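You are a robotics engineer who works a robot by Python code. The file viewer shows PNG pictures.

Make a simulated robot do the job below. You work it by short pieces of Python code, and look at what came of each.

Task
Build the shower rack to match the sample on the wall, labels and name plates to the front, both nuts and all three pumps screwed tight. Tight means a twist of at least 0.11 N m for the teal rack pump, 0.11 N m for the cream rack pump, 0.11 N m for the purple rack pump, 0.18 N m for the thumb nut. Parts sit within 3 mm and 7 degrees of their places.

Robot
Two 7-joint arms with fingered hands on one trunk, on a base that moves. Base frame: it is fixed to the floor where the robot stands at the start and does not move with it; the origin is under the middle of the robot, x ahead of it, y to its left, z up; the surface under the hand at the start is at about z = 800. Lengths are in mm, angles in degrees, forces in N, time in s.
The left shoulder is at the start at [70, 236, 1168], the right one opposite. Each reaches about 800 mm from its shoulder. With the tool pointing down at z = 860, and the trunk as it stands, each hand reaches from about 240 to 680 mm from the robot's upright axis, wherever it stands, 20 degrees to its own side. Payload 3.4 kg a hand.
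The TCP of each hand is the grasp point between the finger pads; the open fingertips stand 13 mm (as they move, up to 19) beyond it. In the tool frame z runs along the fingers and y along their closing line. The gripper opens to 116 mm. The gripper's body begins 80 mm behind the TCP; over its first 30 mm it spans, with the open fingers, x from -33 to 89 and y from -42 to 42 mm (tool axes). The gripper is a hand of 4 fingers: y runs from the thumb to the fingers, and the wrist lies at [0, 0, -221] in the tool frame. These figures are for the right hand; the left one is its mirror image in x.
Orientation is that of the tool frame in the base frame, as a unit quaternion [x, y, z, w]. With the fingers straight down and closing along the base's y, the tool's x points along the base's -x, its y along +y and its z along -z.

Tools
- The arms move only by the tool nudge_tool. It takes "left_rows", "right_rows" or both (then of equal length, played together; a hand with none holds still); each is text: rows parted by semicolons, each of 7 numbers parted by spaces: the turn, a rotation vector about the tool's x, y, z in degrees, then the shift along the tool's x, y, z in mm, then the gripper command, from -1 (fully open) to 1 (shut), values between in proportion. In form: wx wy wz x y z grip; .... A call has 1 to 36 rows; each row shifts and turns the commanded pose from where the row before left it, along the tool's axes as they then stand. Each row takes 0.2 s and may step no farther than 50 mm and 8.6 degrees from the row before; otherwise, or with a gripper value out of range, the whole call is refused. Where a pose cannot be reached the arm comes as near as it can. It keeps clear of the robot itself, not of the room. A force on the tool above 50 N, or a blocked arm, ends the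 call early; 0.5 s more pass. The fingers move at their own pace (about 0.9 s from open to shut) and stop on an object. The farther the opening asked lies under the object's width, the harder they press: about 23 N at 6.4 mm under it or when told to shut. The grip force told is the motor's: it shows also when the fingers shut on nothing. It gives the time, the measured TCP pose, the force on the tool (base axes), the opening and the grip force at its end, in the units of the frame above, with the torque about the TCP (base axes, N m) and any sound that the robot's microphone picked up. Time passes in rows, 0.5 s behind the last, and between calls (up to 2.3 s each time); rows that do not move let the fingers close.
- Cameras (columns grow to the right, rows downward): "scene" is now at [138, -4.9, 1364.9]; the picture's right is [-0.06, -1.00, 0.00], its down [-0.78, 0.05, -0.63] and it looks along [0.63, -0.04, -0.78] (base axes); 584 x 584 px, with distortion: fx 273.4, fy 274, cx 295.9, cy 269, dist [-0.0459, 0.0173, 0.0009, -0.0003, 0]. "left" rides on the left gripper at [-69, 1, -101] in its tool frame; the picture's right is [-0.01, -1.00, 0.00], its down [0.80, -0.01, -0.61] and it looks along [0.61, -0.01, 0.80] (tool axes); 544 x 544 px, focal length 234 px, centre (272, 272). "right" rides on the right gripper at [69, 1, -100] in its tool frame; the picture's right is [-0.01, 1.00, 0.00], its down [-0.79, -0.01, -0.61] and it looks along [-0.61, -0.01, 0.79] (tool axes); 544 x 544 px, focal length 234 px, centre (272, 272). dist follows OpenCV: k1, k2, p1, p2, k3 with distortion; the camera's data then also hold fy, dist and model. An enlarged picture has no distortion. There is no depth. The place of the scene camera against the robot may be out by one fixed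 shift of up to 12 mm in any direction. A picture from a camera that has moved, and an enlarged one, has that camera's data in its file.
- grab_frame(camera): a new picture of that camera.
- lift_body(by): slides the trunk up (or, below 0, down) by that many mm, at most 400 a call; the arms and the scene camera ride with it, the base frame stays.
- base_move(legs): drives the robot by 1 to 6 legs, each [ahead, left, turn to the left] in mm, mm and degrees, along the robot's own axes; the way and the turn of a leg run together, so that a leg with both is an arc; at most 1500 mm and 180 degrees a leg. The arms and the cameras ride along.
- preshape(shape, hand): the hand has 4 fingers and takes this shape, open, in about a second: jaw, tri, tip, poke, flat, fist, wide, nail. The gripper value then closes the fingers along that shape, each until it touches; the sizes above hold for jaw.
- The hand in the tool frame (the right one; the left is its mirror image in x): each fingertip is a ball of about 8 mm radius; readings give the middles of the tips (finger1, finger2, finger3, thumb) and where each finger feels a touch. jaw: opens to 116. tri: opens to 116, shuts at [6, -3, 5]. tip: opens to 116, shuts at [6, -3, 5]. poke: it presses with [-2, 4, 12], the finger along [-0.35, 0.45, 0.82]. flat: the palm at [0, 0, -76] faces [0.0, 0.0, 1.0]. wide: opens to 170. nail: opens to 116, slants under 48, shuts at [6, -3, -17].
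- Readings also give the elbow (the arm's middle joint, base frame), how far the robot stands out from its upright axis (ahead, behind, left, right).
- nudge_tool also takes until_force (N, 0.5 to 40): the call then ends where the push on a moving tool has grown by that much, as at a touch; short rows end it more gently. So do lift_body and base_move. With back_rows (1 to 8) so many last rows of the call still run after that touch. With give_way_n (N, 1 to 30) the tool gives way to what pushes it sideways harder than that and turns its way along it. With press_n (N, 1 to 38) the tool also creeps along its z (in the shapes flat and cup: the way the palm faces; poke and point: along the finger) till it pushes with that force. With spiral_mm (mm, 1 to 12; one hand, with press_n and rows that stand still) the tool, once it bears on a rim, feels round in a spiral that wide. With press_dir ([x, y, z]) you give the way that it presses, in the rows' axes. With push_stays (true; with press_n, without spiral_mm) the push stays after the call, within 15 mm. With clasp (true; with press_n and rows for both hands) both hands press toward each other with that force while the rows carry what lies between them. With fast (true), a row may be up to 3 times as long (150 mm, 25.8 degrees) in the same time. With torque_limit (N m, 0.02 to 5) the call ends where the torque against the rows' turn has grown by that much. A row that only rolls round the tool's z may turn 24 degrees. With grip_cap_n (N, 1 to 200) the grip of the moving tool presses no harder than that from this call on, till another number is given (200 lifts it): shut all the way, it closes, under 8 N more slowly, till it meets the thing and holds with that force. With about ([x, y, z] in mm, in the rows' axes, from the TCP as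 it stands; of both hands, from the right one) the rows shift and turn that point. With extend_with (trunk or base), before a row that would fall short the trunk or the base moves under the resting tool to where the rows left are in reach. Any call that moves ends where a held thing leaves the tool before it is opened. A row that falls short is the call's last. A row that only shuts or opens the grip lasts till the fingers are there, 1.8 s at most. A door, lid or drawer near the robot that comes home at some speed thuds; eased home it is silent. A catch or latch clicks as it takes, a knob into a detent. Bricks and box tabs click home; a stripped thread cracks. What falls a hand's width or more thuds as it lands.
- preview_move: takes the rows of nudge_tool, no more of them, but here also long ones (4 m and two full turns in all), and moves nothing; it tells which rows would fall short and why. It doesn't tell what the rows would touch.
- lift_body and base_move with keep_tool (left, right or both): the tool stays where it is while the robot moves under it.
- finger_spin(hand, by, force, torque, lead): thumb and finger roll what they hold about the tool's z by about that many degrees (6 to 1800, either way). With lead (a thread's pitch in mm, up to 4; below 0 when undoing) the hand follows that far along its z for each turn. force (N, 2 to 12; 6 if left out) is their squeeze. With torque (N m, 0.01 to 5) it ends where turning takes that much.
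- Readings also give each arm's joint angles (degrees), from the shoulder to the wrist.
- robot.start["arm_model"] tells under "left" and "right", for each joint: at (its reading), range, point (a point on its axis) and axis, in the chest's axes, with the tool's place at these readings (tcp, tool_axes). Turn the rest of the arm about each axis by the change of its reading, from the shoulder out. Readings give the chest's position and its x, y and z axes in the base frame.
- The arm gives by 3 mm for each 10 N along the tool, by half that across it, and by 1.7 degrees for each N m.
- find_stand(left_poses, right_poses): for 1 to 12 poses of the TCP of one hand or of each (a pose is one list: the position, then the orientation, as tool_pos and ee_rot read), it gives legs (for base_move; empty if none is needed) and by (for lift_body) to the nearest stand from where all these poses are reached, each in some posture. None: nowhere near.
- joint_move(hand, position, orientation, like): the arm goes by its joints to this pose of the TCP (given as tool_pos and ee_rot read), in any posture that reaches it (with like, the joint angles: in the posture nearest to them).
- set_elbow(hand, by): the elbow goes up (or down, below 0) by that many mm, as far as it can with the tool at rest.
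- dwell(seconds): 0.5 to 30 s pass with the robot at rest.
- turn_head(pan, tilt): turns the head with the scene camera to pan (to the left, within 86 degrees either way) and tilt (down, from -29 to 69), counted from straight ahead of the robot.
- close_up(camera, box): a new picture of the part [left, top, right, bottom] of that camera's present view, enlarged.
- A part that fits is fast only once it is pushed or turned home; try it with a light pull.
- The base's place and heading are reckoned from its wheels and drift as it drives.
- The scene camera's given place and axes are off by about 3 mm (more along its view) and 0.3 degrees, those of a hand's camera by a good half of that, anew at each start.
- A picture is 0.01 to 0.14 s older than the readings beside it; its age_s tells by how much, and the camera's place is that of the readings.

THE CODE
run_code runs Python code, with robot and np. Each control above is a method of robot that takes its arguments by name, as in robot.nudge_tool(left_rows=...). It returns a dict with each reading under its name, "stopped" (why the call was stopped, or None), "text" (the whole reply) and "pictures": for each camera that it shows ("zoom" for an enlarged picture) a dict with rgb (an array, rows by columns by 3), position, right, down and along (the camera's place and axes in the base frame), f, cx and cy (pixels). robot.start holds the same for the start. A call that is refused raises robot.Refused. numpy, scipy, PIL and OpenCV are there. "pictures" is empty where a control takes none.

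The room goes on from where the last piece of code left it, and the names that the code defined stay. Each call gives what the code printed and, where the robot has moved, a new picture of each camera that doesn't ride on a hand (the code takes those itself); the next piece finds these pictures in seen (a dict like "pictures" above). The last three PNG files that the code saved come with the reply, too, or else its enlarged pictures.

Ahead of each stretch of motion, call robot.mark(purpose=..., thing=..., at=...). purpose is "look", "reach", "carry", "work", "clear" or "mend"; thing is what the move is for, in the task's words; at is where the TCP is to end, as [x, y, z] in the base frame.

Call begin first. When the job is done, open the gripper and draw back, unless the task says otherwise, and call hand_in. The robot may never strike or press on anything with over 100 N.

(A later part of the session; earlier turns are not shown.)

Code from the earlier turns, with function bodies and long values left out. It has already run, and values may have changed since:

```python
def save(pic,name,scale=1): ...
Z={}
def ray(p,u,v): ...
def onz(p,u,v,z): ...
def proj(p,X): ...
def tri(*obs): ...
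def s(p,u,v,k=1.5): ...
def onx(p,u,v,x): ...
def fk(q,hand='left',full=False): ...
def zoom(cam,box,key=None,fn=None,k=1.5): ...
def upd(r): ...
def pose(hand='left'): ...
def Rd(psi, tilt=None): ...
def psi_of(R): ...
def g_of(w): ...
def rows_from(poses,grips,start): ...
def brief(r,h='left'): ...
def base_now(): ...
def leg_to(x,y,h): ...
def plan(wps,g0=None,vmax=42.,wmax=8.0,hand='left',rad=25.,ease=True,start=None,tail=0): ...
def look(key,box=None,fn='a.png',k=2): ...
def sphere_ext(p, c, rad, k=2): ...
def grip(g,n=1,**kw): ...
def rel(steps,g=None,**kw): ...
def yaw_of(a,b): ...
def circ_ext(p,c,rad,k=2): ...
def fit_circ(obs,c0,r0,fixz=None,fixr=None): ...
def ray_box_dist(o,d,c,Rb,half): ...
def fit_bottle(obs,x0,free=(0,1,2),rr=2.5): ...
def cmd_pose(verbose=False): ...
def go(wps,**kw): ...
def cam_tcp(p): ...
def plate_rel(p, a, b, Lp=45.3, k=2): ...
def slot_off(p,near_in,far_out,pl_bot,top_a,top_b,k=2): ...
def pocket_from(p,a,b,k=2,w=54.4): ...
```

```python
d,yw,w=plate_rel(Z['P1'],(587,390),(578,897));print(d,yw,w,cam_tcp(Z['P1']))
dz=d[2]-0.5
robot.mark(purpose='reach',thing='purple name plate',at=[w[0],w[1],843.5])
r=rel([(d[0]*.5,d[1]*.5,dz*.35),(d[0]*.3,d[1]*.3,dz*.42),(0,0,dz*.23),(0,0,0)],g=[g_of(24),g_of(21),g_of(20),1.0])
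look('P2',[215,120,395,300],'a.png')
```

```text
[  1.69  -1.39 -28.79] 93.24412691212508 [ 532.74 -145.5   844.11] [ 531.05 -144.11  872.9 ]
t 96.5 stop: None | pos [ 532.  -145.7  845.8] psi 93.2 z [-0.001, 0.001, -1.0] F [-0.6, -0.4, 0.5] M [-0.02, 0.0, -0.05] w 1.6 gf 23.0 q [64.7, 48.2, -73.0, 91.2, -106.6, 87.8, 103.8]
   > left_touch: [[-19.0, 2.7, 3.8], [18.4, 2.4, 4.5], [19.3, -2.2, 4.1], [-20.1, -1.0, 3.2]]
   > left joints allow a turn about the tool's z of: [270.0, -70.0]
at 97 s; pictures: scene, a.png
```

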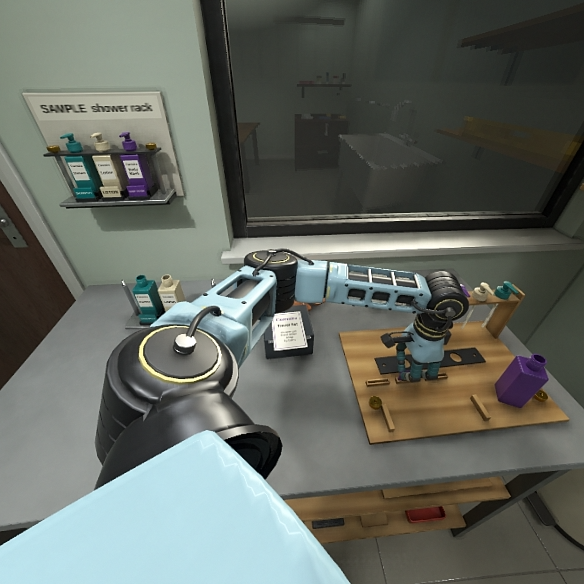

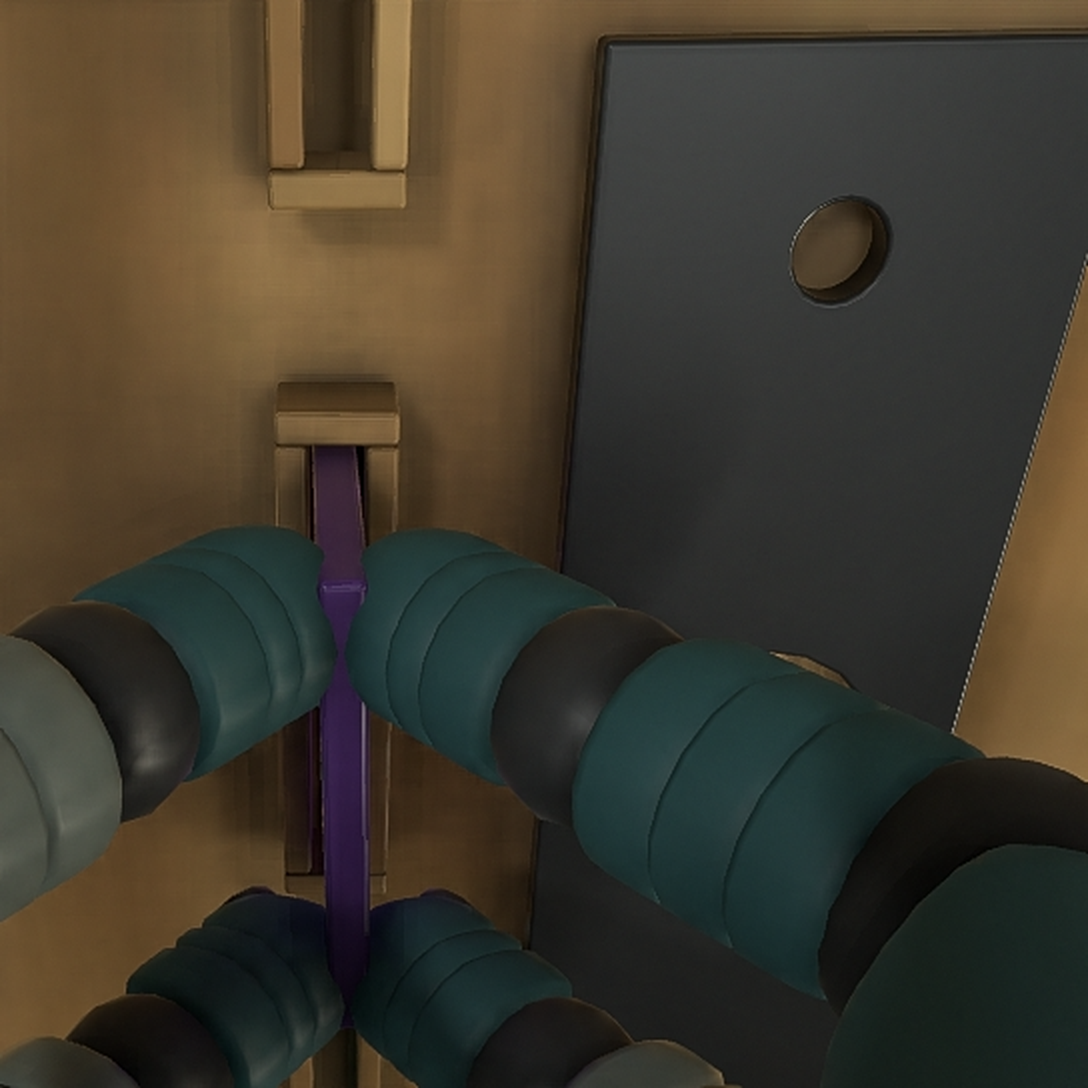

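```python
print(plate_rel(Z['P2'],(342,588),(348,1028)))
robot.mark(purpose='carry',thing='purple name plate',at=[725.3,377,845])
Pc,Rc=cmd_pose()
r=go([([Pc[0],Pc[1],905],93.4,None),([560,-40,975],93,None),([670,300,985],90,None),([725.3,376.8,965],89.7,None),([725.3,376.8,880],89.7,None)],rad=35,start=(Pc,Rc))
look('P3f',None,'c.png')
r=go([([725.3,376.8,859],89.7,None)],vmax=8,tail=1)
look('P3',[215,120,395,300],'a.png');print(cam_tcp(Z['P3']))
```

```text
(array([-0.39,  0.38, -1.34]), np.float64(94.36656290029907), array([ 531.26, -145.92,  843.76]))
t 100.8 stop: None | pos [726.3 378.8 880.1] psi 89.8 z [-0.003, 0.003, -1.0] F [0.6, -0.2, 0.1] M [0.01, 0.0, -0.02] w 1.6 gf 23.4 q [76.1, 125.1, -98.2, 89.5, -81.5, 70.6, 22.0]
   > left_touch: [[-18.6, 3.3, 4.5], [18.1, 1.5, 4.4], [19.0, -1.5, 3.7], [-19.4, -1.1, 3.0]]
   > left joints allow a turn about the tool's z of: [190.0, -150.0]
t 102.0 stop: None | pos [726.  377.5 858.3] psi 89.8 z [0.0, 0.003, -1.0] F [-0.3, 0.1, -0.6] M [-0.01, -0.01, -0.01] w 1.6 gf 23.5 q [76.2, 123.6, -101.7, 88.7, -81.4, 67.1, 22.3]
   > left_touch: [[-18.8, 2.9, 3.3], [17.4, 1.9, 4.2], [19.5, -1.9, 4.0], [-19.0, -1.1, 2.6]]
   > left joints allow a turn about the tool's z of: [190.0, -150.0]
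[727.01 375.98 858.51]
at 102 s; pictures: scene, c.png, a.png
```

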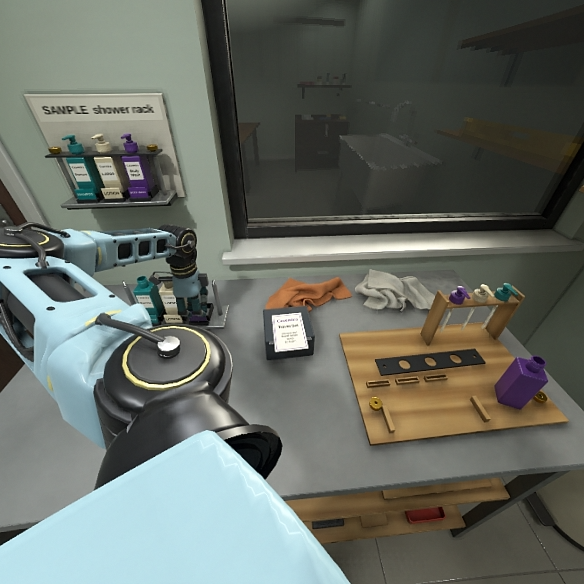

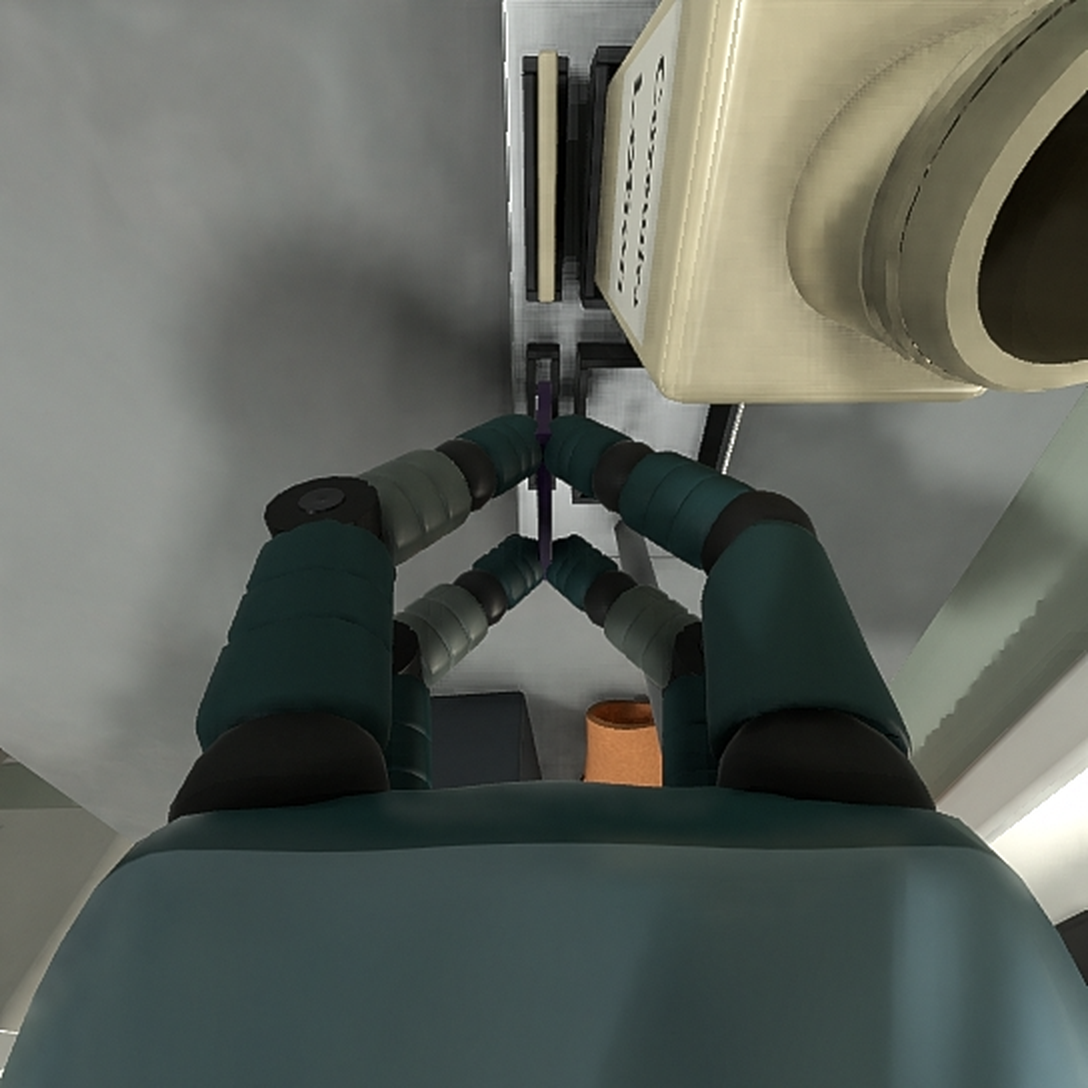

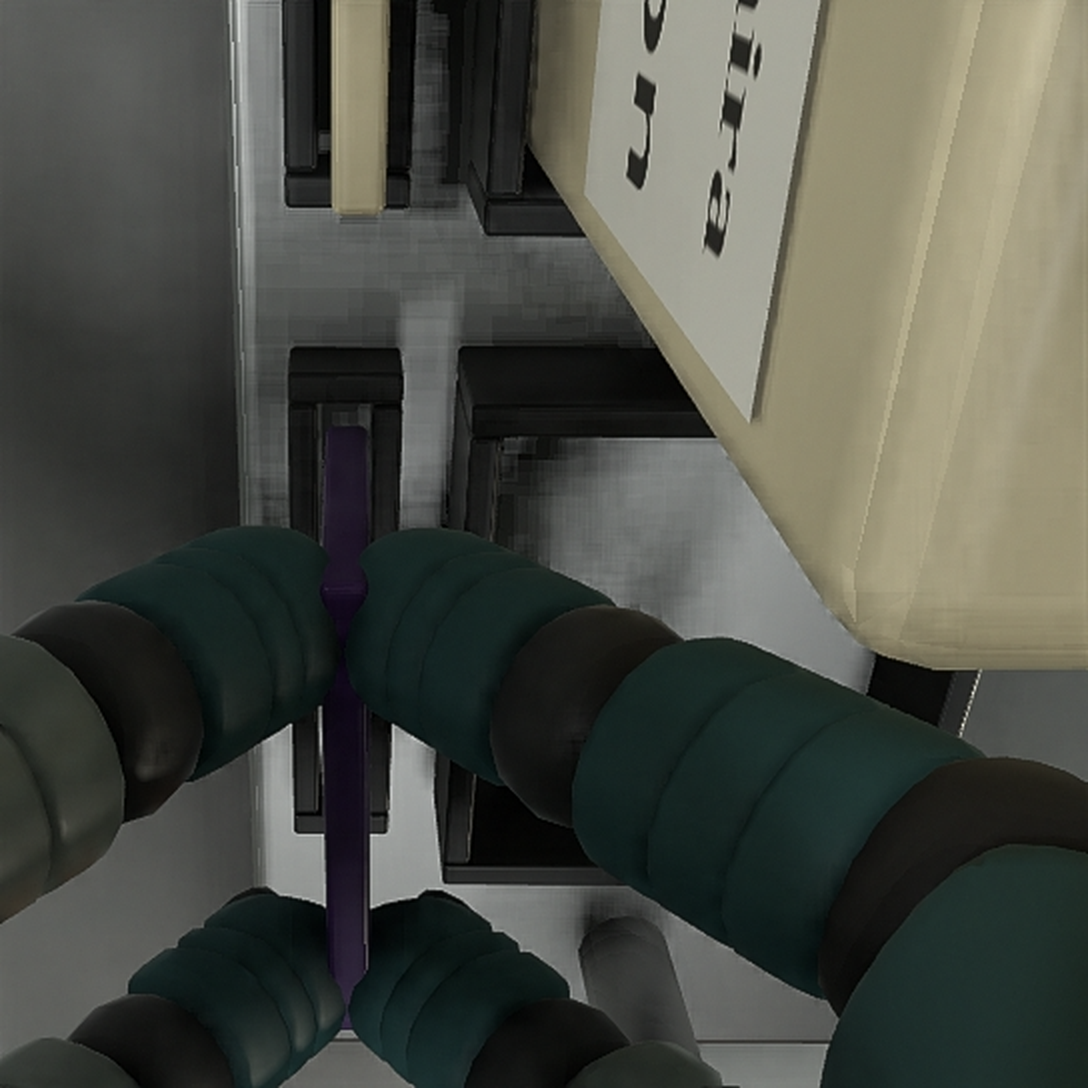

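```python
cen,topw,nb,a2=slot_off(Z['P3'],(346,403),(341,832),(347,426),(343,590),(348,1029))
dy=(a2[1]-1.0)-(nb[1]-0.7); dx=a2[0]-nb[0]; print(dx,dy)
assert abs(dx)<2 and abs(dy)<2.5
r=rel([(dx,dy-0.3,-2),(0,0,-2),(0,0,-3),(0,0,-3),(0,0,-3),(0,0,-2),(0,0,-2)],until_force=4)
look('P4',[215,120,395,300],'a.png');print(cam_tcp(Z['P4']))
```

```text
slot centre [726.72 376.87 817.88] yaw 89.57448065682956 | plate top mid [726.87 376.1  857.09] yaw 90.79093036681292 near foot [726.98 399.9  822.09] slot near [726.89 400.77 817.88]
-0.08832839841932127 0.5726644740091729
t 104.1 stop: stopped in row 7 (left hand): the force on the tool changed by as much as was asked; the commanded pose now lies on the row's line, as far along as the tool got | pos [724.6 378.9 845.1] psi 89.8 z [-0.001, 0.001, -1.0] F [-0.1, -0.4, 1.1] M [-0.03, 0.01, -0.01] w 1.5 gf 23.5 q [76.2, 122.6, -104.1, 87.9, -80.9, 64.6, 22.0]
   > left_touch: [[-18.9, 3.1, 3.8], [18.3, 1.7, 3.8], [18.5, -2.0, 3.2], [-18.9, -1.1, 2.6]]
   > left joints allow a turn about the tool's z of: [190.0, -150.0]
   > stopped in row 7 (left hand): the force on the tool changed by as much as was asked; the commanded pose now lies on the row's line, as far along as the tool got
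[724.86 376.24 844.7 ]
at 104 s; pictures: scene, a.png
```

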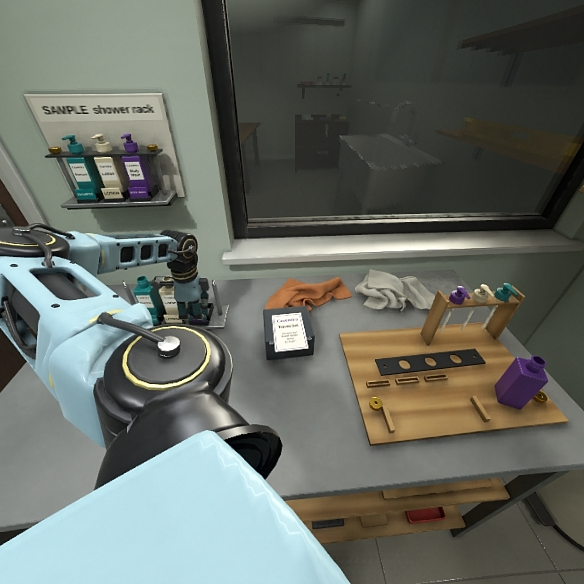

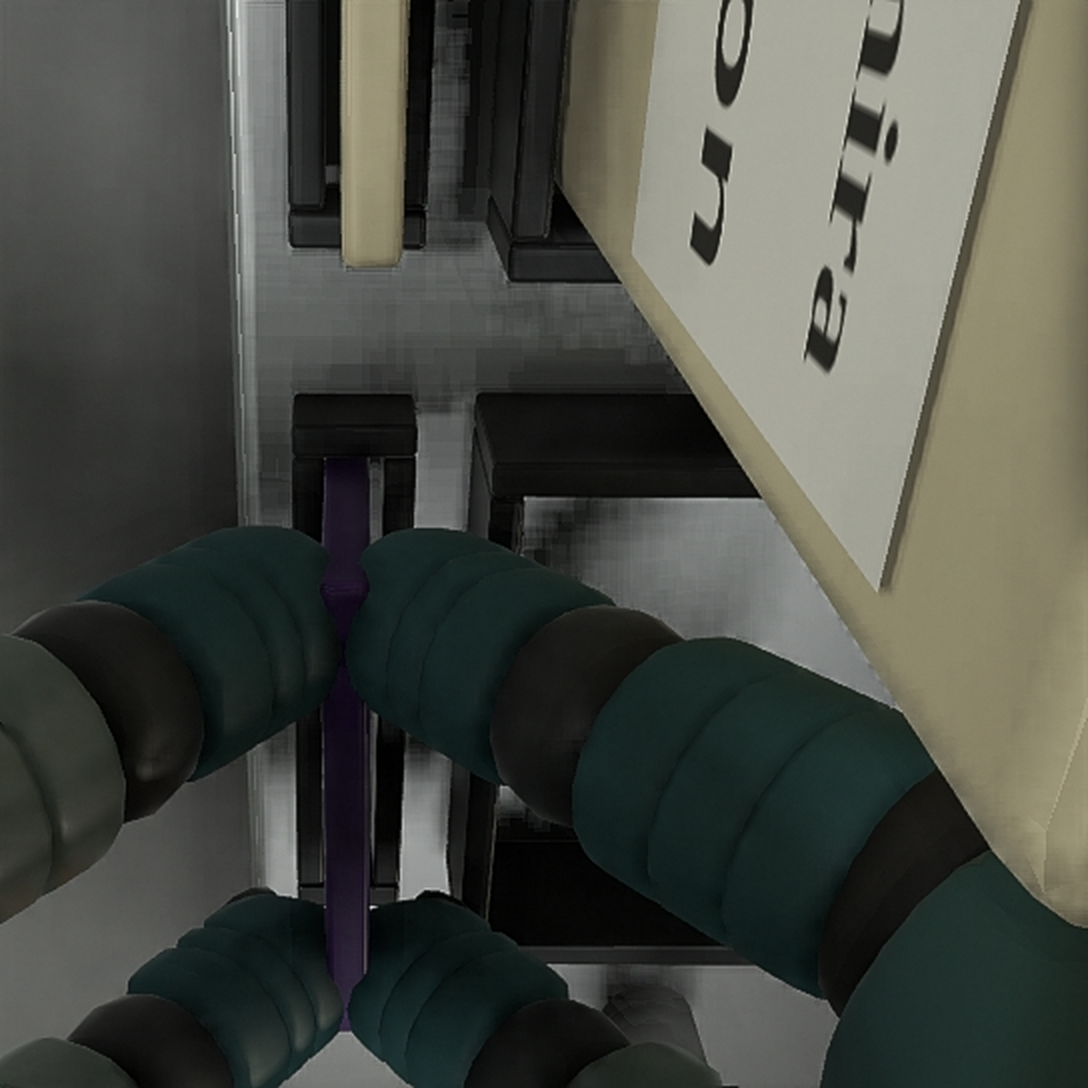

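```python
robot.mark(purpose='clear',thing='purple name plate',at=[725,377,985])
r=rel([(0,0,0),(0,0,8),(0,0,25),(0,0,40),(0,0,40),(0,0,28)],g=g_of(15))
look('P5',[190,60,430,300],'a.png')
lg=leg_to(73,69,-59.8);print(lg)
robot.mark(purpose='reach',thing='purple bottle',at=[483,-351,970])
r=upd(robot.base_move(legs=[lg]));brief(r);print(r['robot x, y, heading'],r['chest position'])
Z['R2']=robot.grab_frame(camera='right')['pictures']['right'];save(Z['R2'],'b.png',2)
look('P6',None,'c.png')
```

```text
t 106.6 stop: None | pos [724.1 376.8 984.5] psi 89.8 z [0.0, 0.003, -1.0] F [-1.1, 0.3, -0.8] M [0.0, -0.01, 0.01] w 16.1 gf 0.1 q [70.9, 129.8, -79.4, 91.6, -78.1, 85.3, 22.1]
   > left joints allow a turn about the tool's z of: [190.0, -150.0]
[88.5, -47.3, 0.0]
t 108.7 stop: None | pos [727.8 274.6 986. ] psi 89.8 z [-0.001, 0.004, -1.0] F [-0.8, -0.2, 0.5] M [0.01, 0.07, -0.02] w 16.1 gf 0.0 q [70.8, 129.7, -79.3, 91.6, -78.1, 85.4, 22.2]
[69.8, 69.2, -60.1] [71.4, 67.1, 1171.1]
at 109 s; pictures: scene, a.png, b.png, c.png
```

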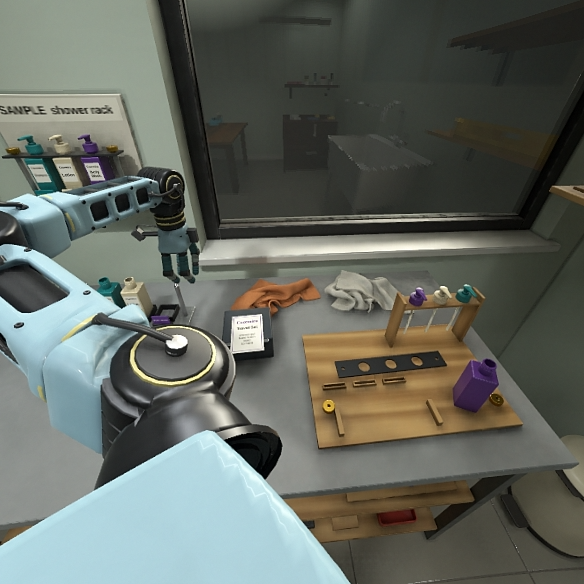

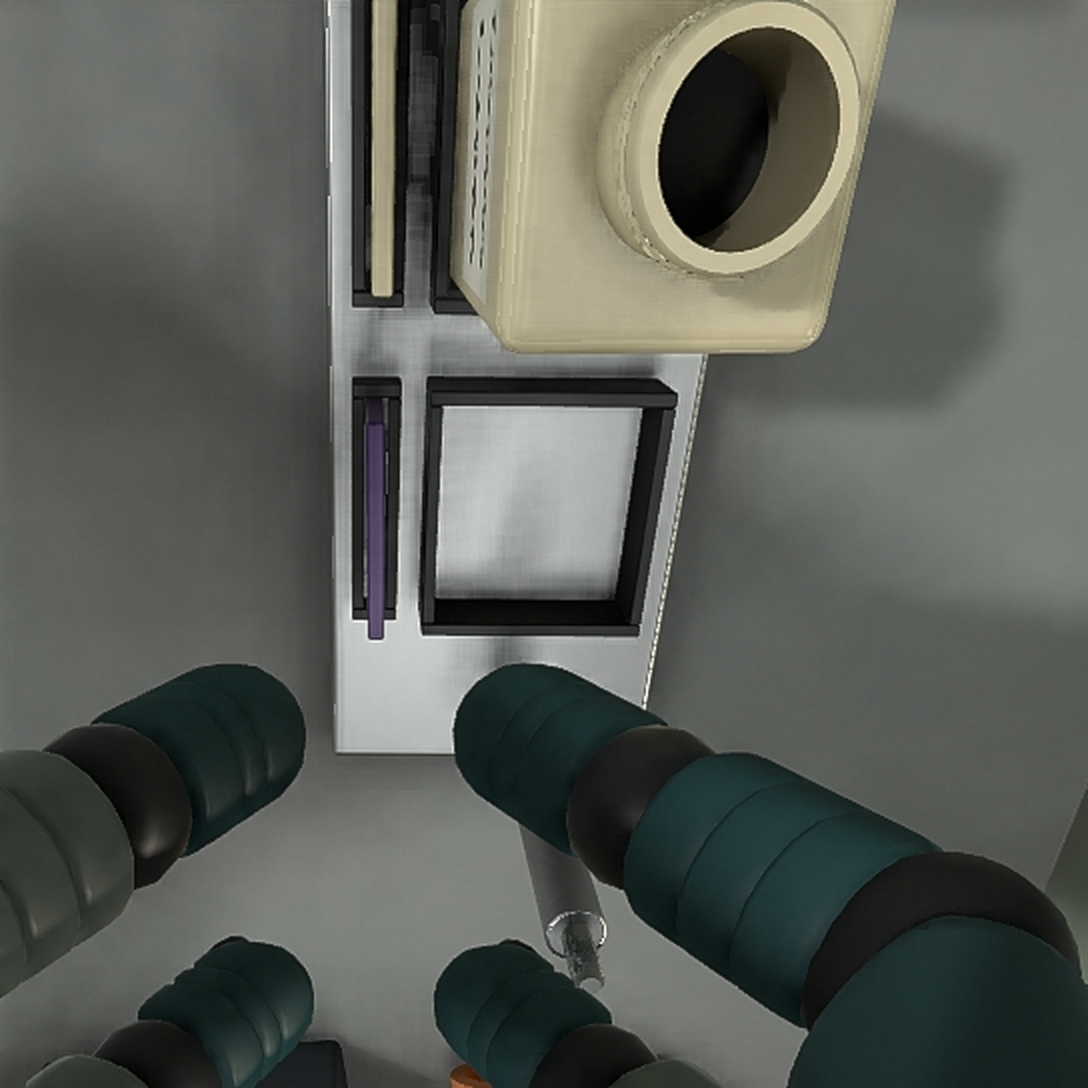

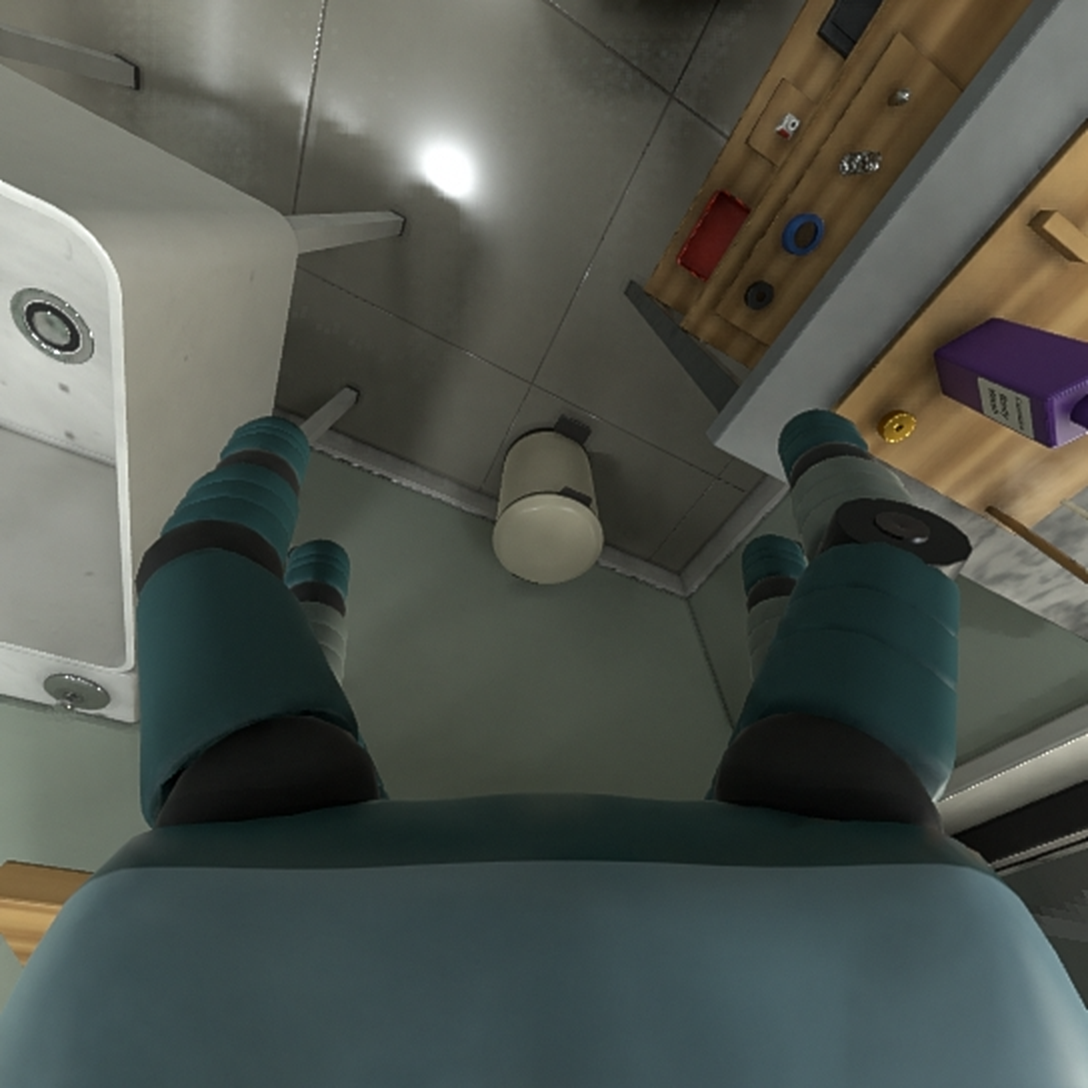

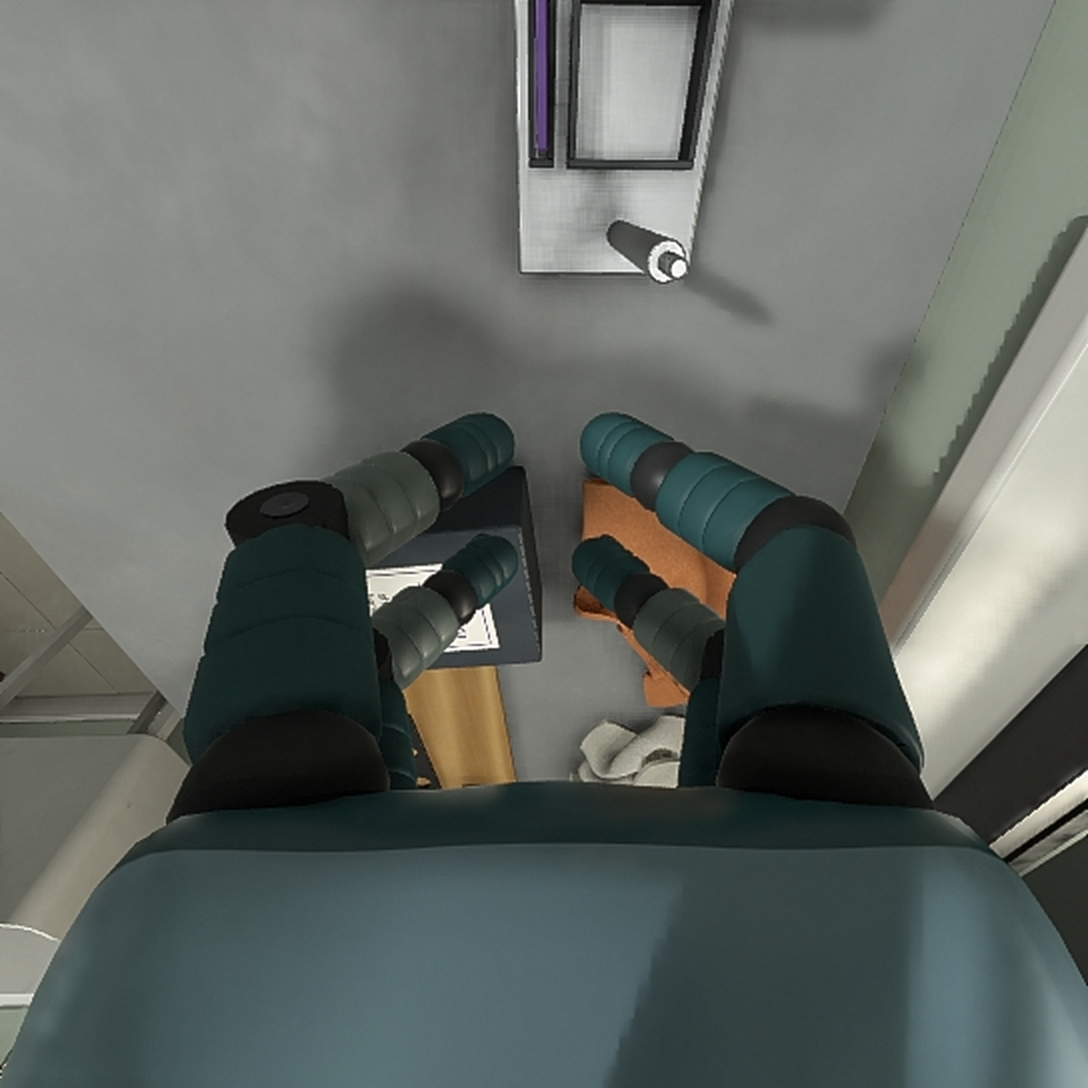

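```python
P6=zoom('left',[250,0,400,150],'P6a','a.png',2)
P5=Z['P5']
print('before',[onz(*s(P5,u,v,2),826) for u,v in [(421,634),(639,636),(426,406),(677,408)]], onz(*s(P5,590,984,2),933))
print('after',[onz(*s(Z['P6'],u,v,2),826) for u,v in [(567,167),(692,169)]],onz(*s(Z['P6'],678,268,2),933))
zoom('scene',[380,270,530,420],'S5a','b.png',2)
go([([600,20,1000],125,50),([500,-290,1000],155,64),([483,-351,968],157.3,64),([483,-351,906],157.3,64)],rad=40,preview=True)
```

```text
before [array([738.08, 352.15, 826.  ]), array([792.56, 351.97, 826.  ]), array([737.42, 403.2 , 826.  ]), array([792.8 , 403.16, 826.  ])] [765.98 325.78 933.  ]
after [array([737.62, 352.01, 826.  ]), array([791.82, 351.65, 826.  ])] [765.66 326.5  933.  ]
19 rows: every row is in reach
left fingertips at the last pose, as now bent (base frame): [[459.0, -358.0, 902.0], [494.0, -373.0, 901.0], [507.0, -343.0, 902.0], [472.0, -329.0, 901.0]]
at 109 s; pictures: scene, a.png, b.png
```

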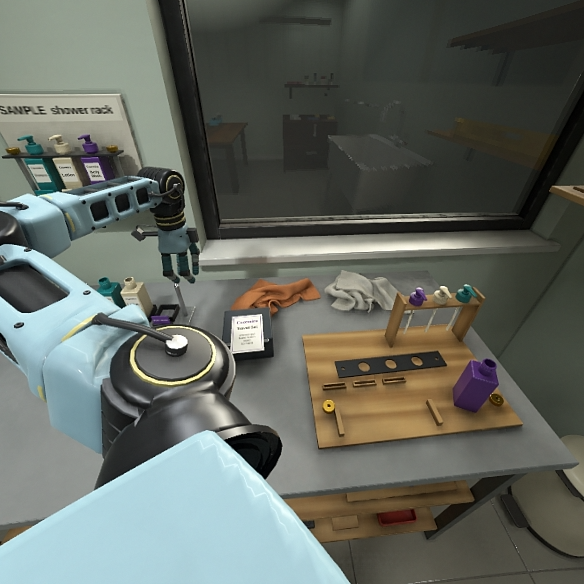

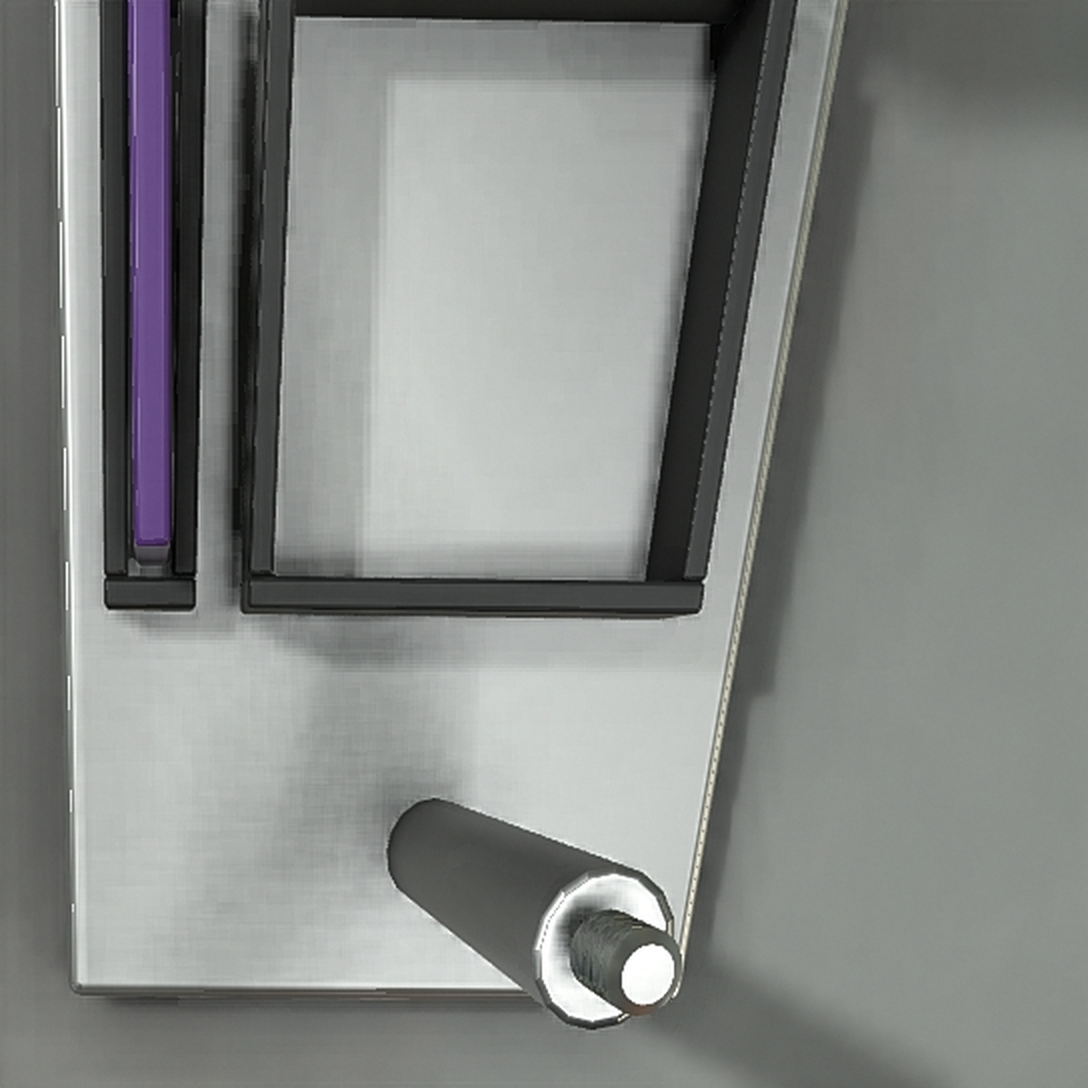

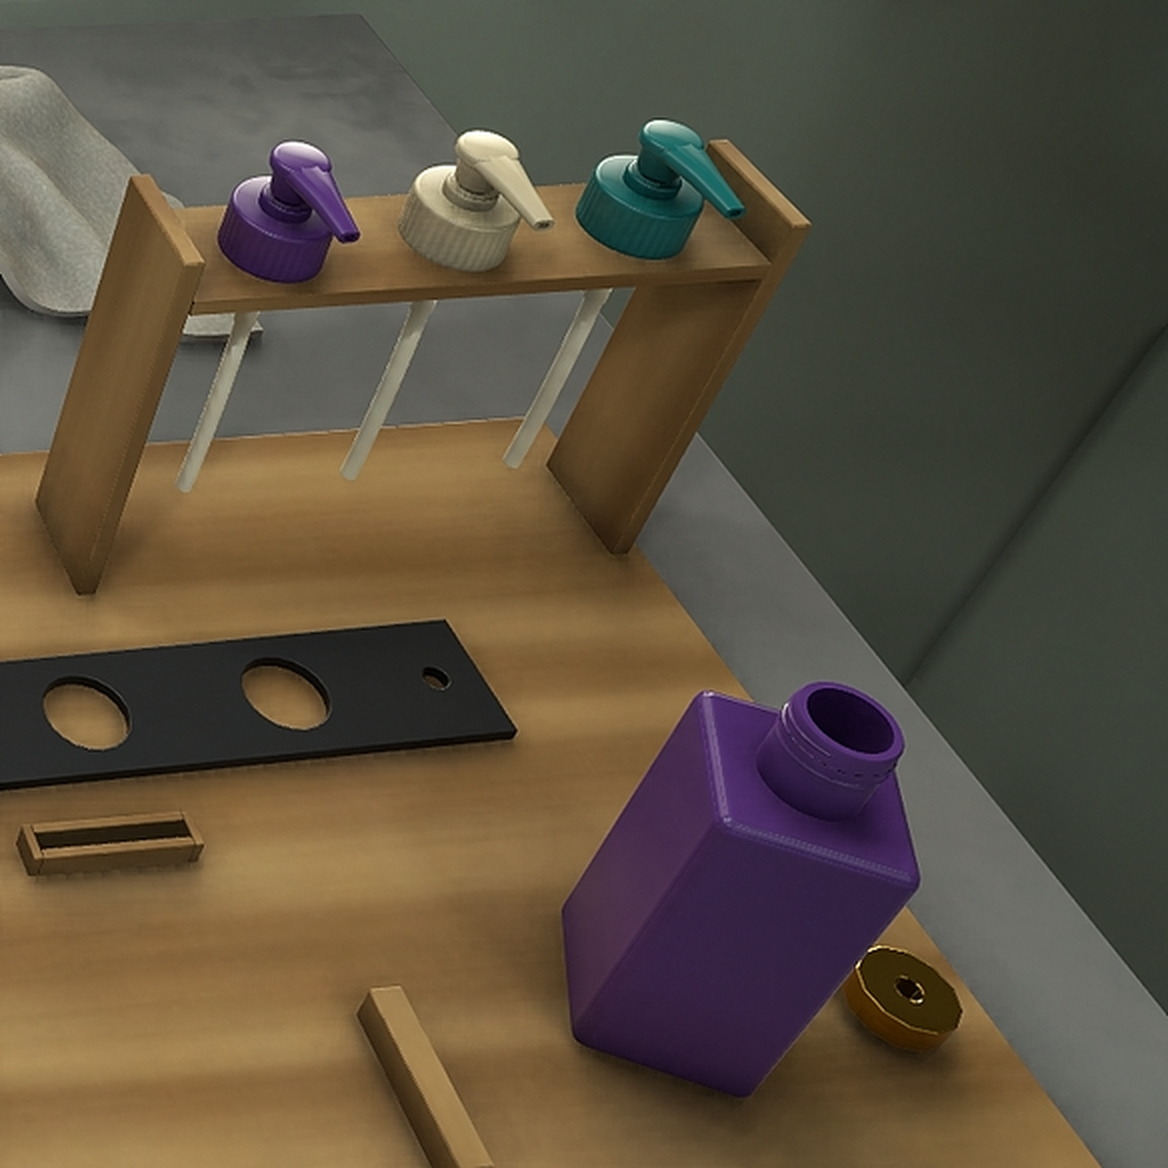

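```python
robot.mark(purpose='reach',thing='purple bottle',at=[483,-351,968])
r=go([([600,20,1000],120,50),([500,-290,1000],153,64),([483,-351,968],157.3,64)],rad=40,tail=1)
look('U1',[150,110,400,360],'a.png');look('U1f',None,'b.png');print(cam_tcp(Z['U1']))
```

```text
t 113.5 stop: None | pos [ 482.1 -349.8  968.4] psi 157.4 z [-0.002, 0.0, -1.0] F [0.6, -0.9, 0.9] M [0.03, -0.03, 0.01] w 63.5 gf 0.1 q [80.1, 25.4, -70.1, 70.9, -103.8, 101.3, 169.8]
   > left joints allow a turn about the tool's z of: [340.0, 0.0]
[ 482.76 -349.9   969.36]
at 113 s; pictures: scene, a.png, b.png
```

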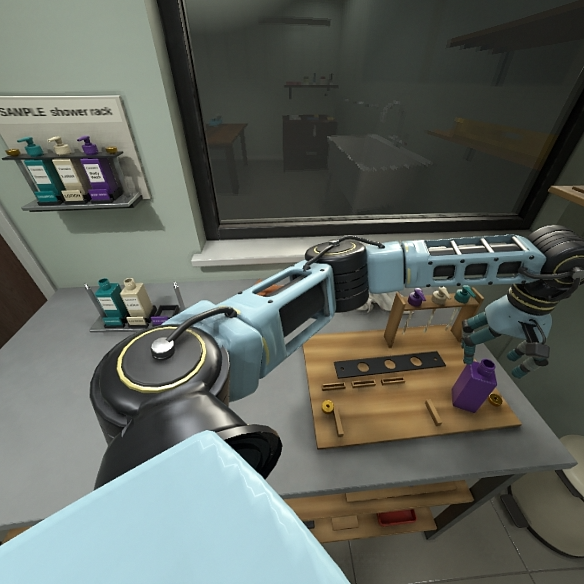

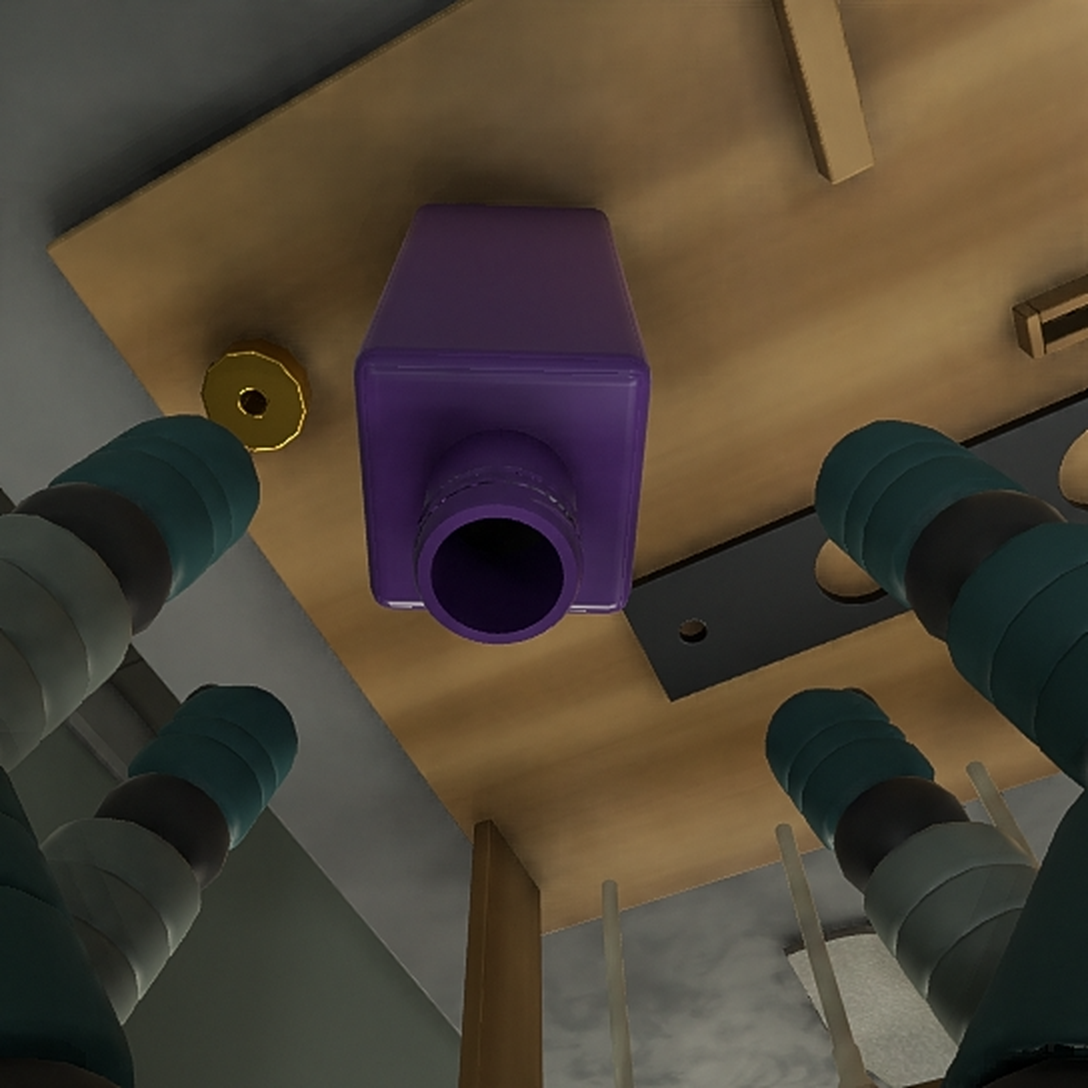

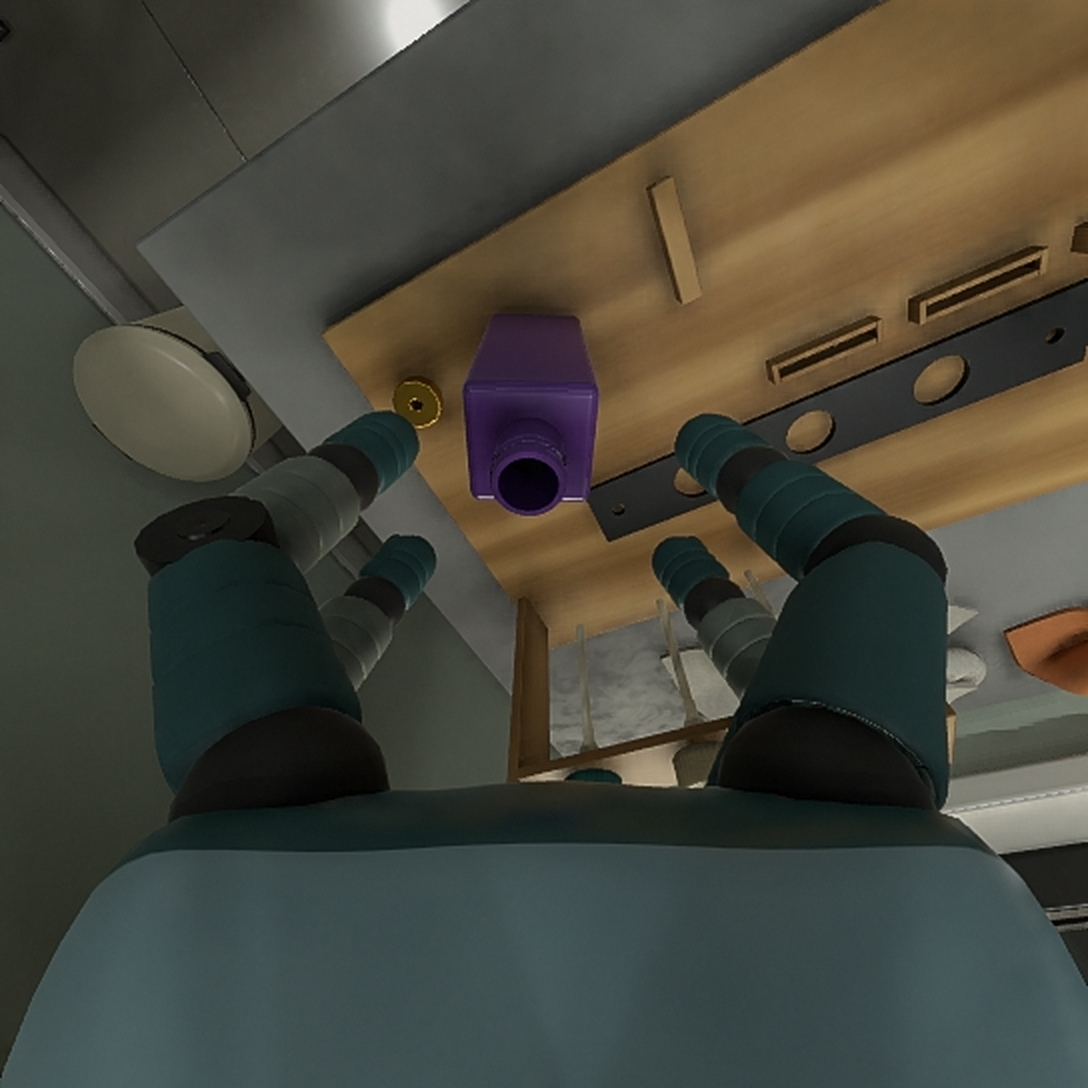

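```python
Bt=Z['U1'];T=cam_tcp(Bt)
ob=[s(Bt,u,v,2) for u,v in [(440,205),(590,208),(405,240),(364,340),(616,240),(644,340),(356,400),(370,580),(649,400),(631,585),(395,610),(605,614)]]
x2,res=fit_bottle(ob,[486,-356,-23,809.5,109,45,0,0],free=(0,1,2,3));print(x2,res,x2[:2]-T[:2])
print(fit_circ([(Bt,(431,565,518,633),2)],[486,-356,943],9.4,fixr=9.4))
print('nut R',onz(*s(Bt,253,402,2),823.5),'plate hole R',onz(*s(Bt,693,631,2),813.5),'hole L',onz(*s(Z['U1f'],1054,335,2),813.5),'mid',onz(*s(Z['U1f'],810,432,2),813.5))
robot.mark(purpose='reach',thing='purple bottle',at=[x2[0],x2[1],907])
r=go([([x2[0],x2[1],955],180+x2[2],64),([x2[0],x2[1],907],180+x2[2],60)],vmax=24,rad=8,tail=1)
look('U2',[150,130,400,380],'a.png');print(cam_tcp(Z['U2']))
```

```text
[ 484.64 -356.39  -23.42  810.25  109.     45.      0.      0.  ] [-0.22 -0.01  0.07 -0.06  0.    0.2   0.06  0.19  0.05  0.02 -0.04 -0.13] [ 1.88 -6.49]
(array([ 484.45, -356.14,  944.63]), 9.4, array([ 0.07, -0.07, -0.08,  0.08]))
nut R [ 478.9  -423.68  823.5 ] plate hole R [ 591.7 -342.4  813.5] hole L [ 572.15 -104.63  813.5 ] mid [ 581.12 -223.63  813.5 ]
t 114.7 stop: None | pos [ 482.5 -356.7  906.6] psi 156.9 z [-0.002, 0.0, -1.0] F [0.2, -0.2, 0.5] M [-0.02, 0.01, -0.02] w 60.9 gf 0.0 q [75.1, 24.0, -72.7, 67.4, -106.8, 94.6, 167.3]
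   > left joints allow a turn about the tool's z of: [340.0, 0.0]
[ 484.55 -356.83  907.56]
at 115 s; pictures: scene, a.png
```

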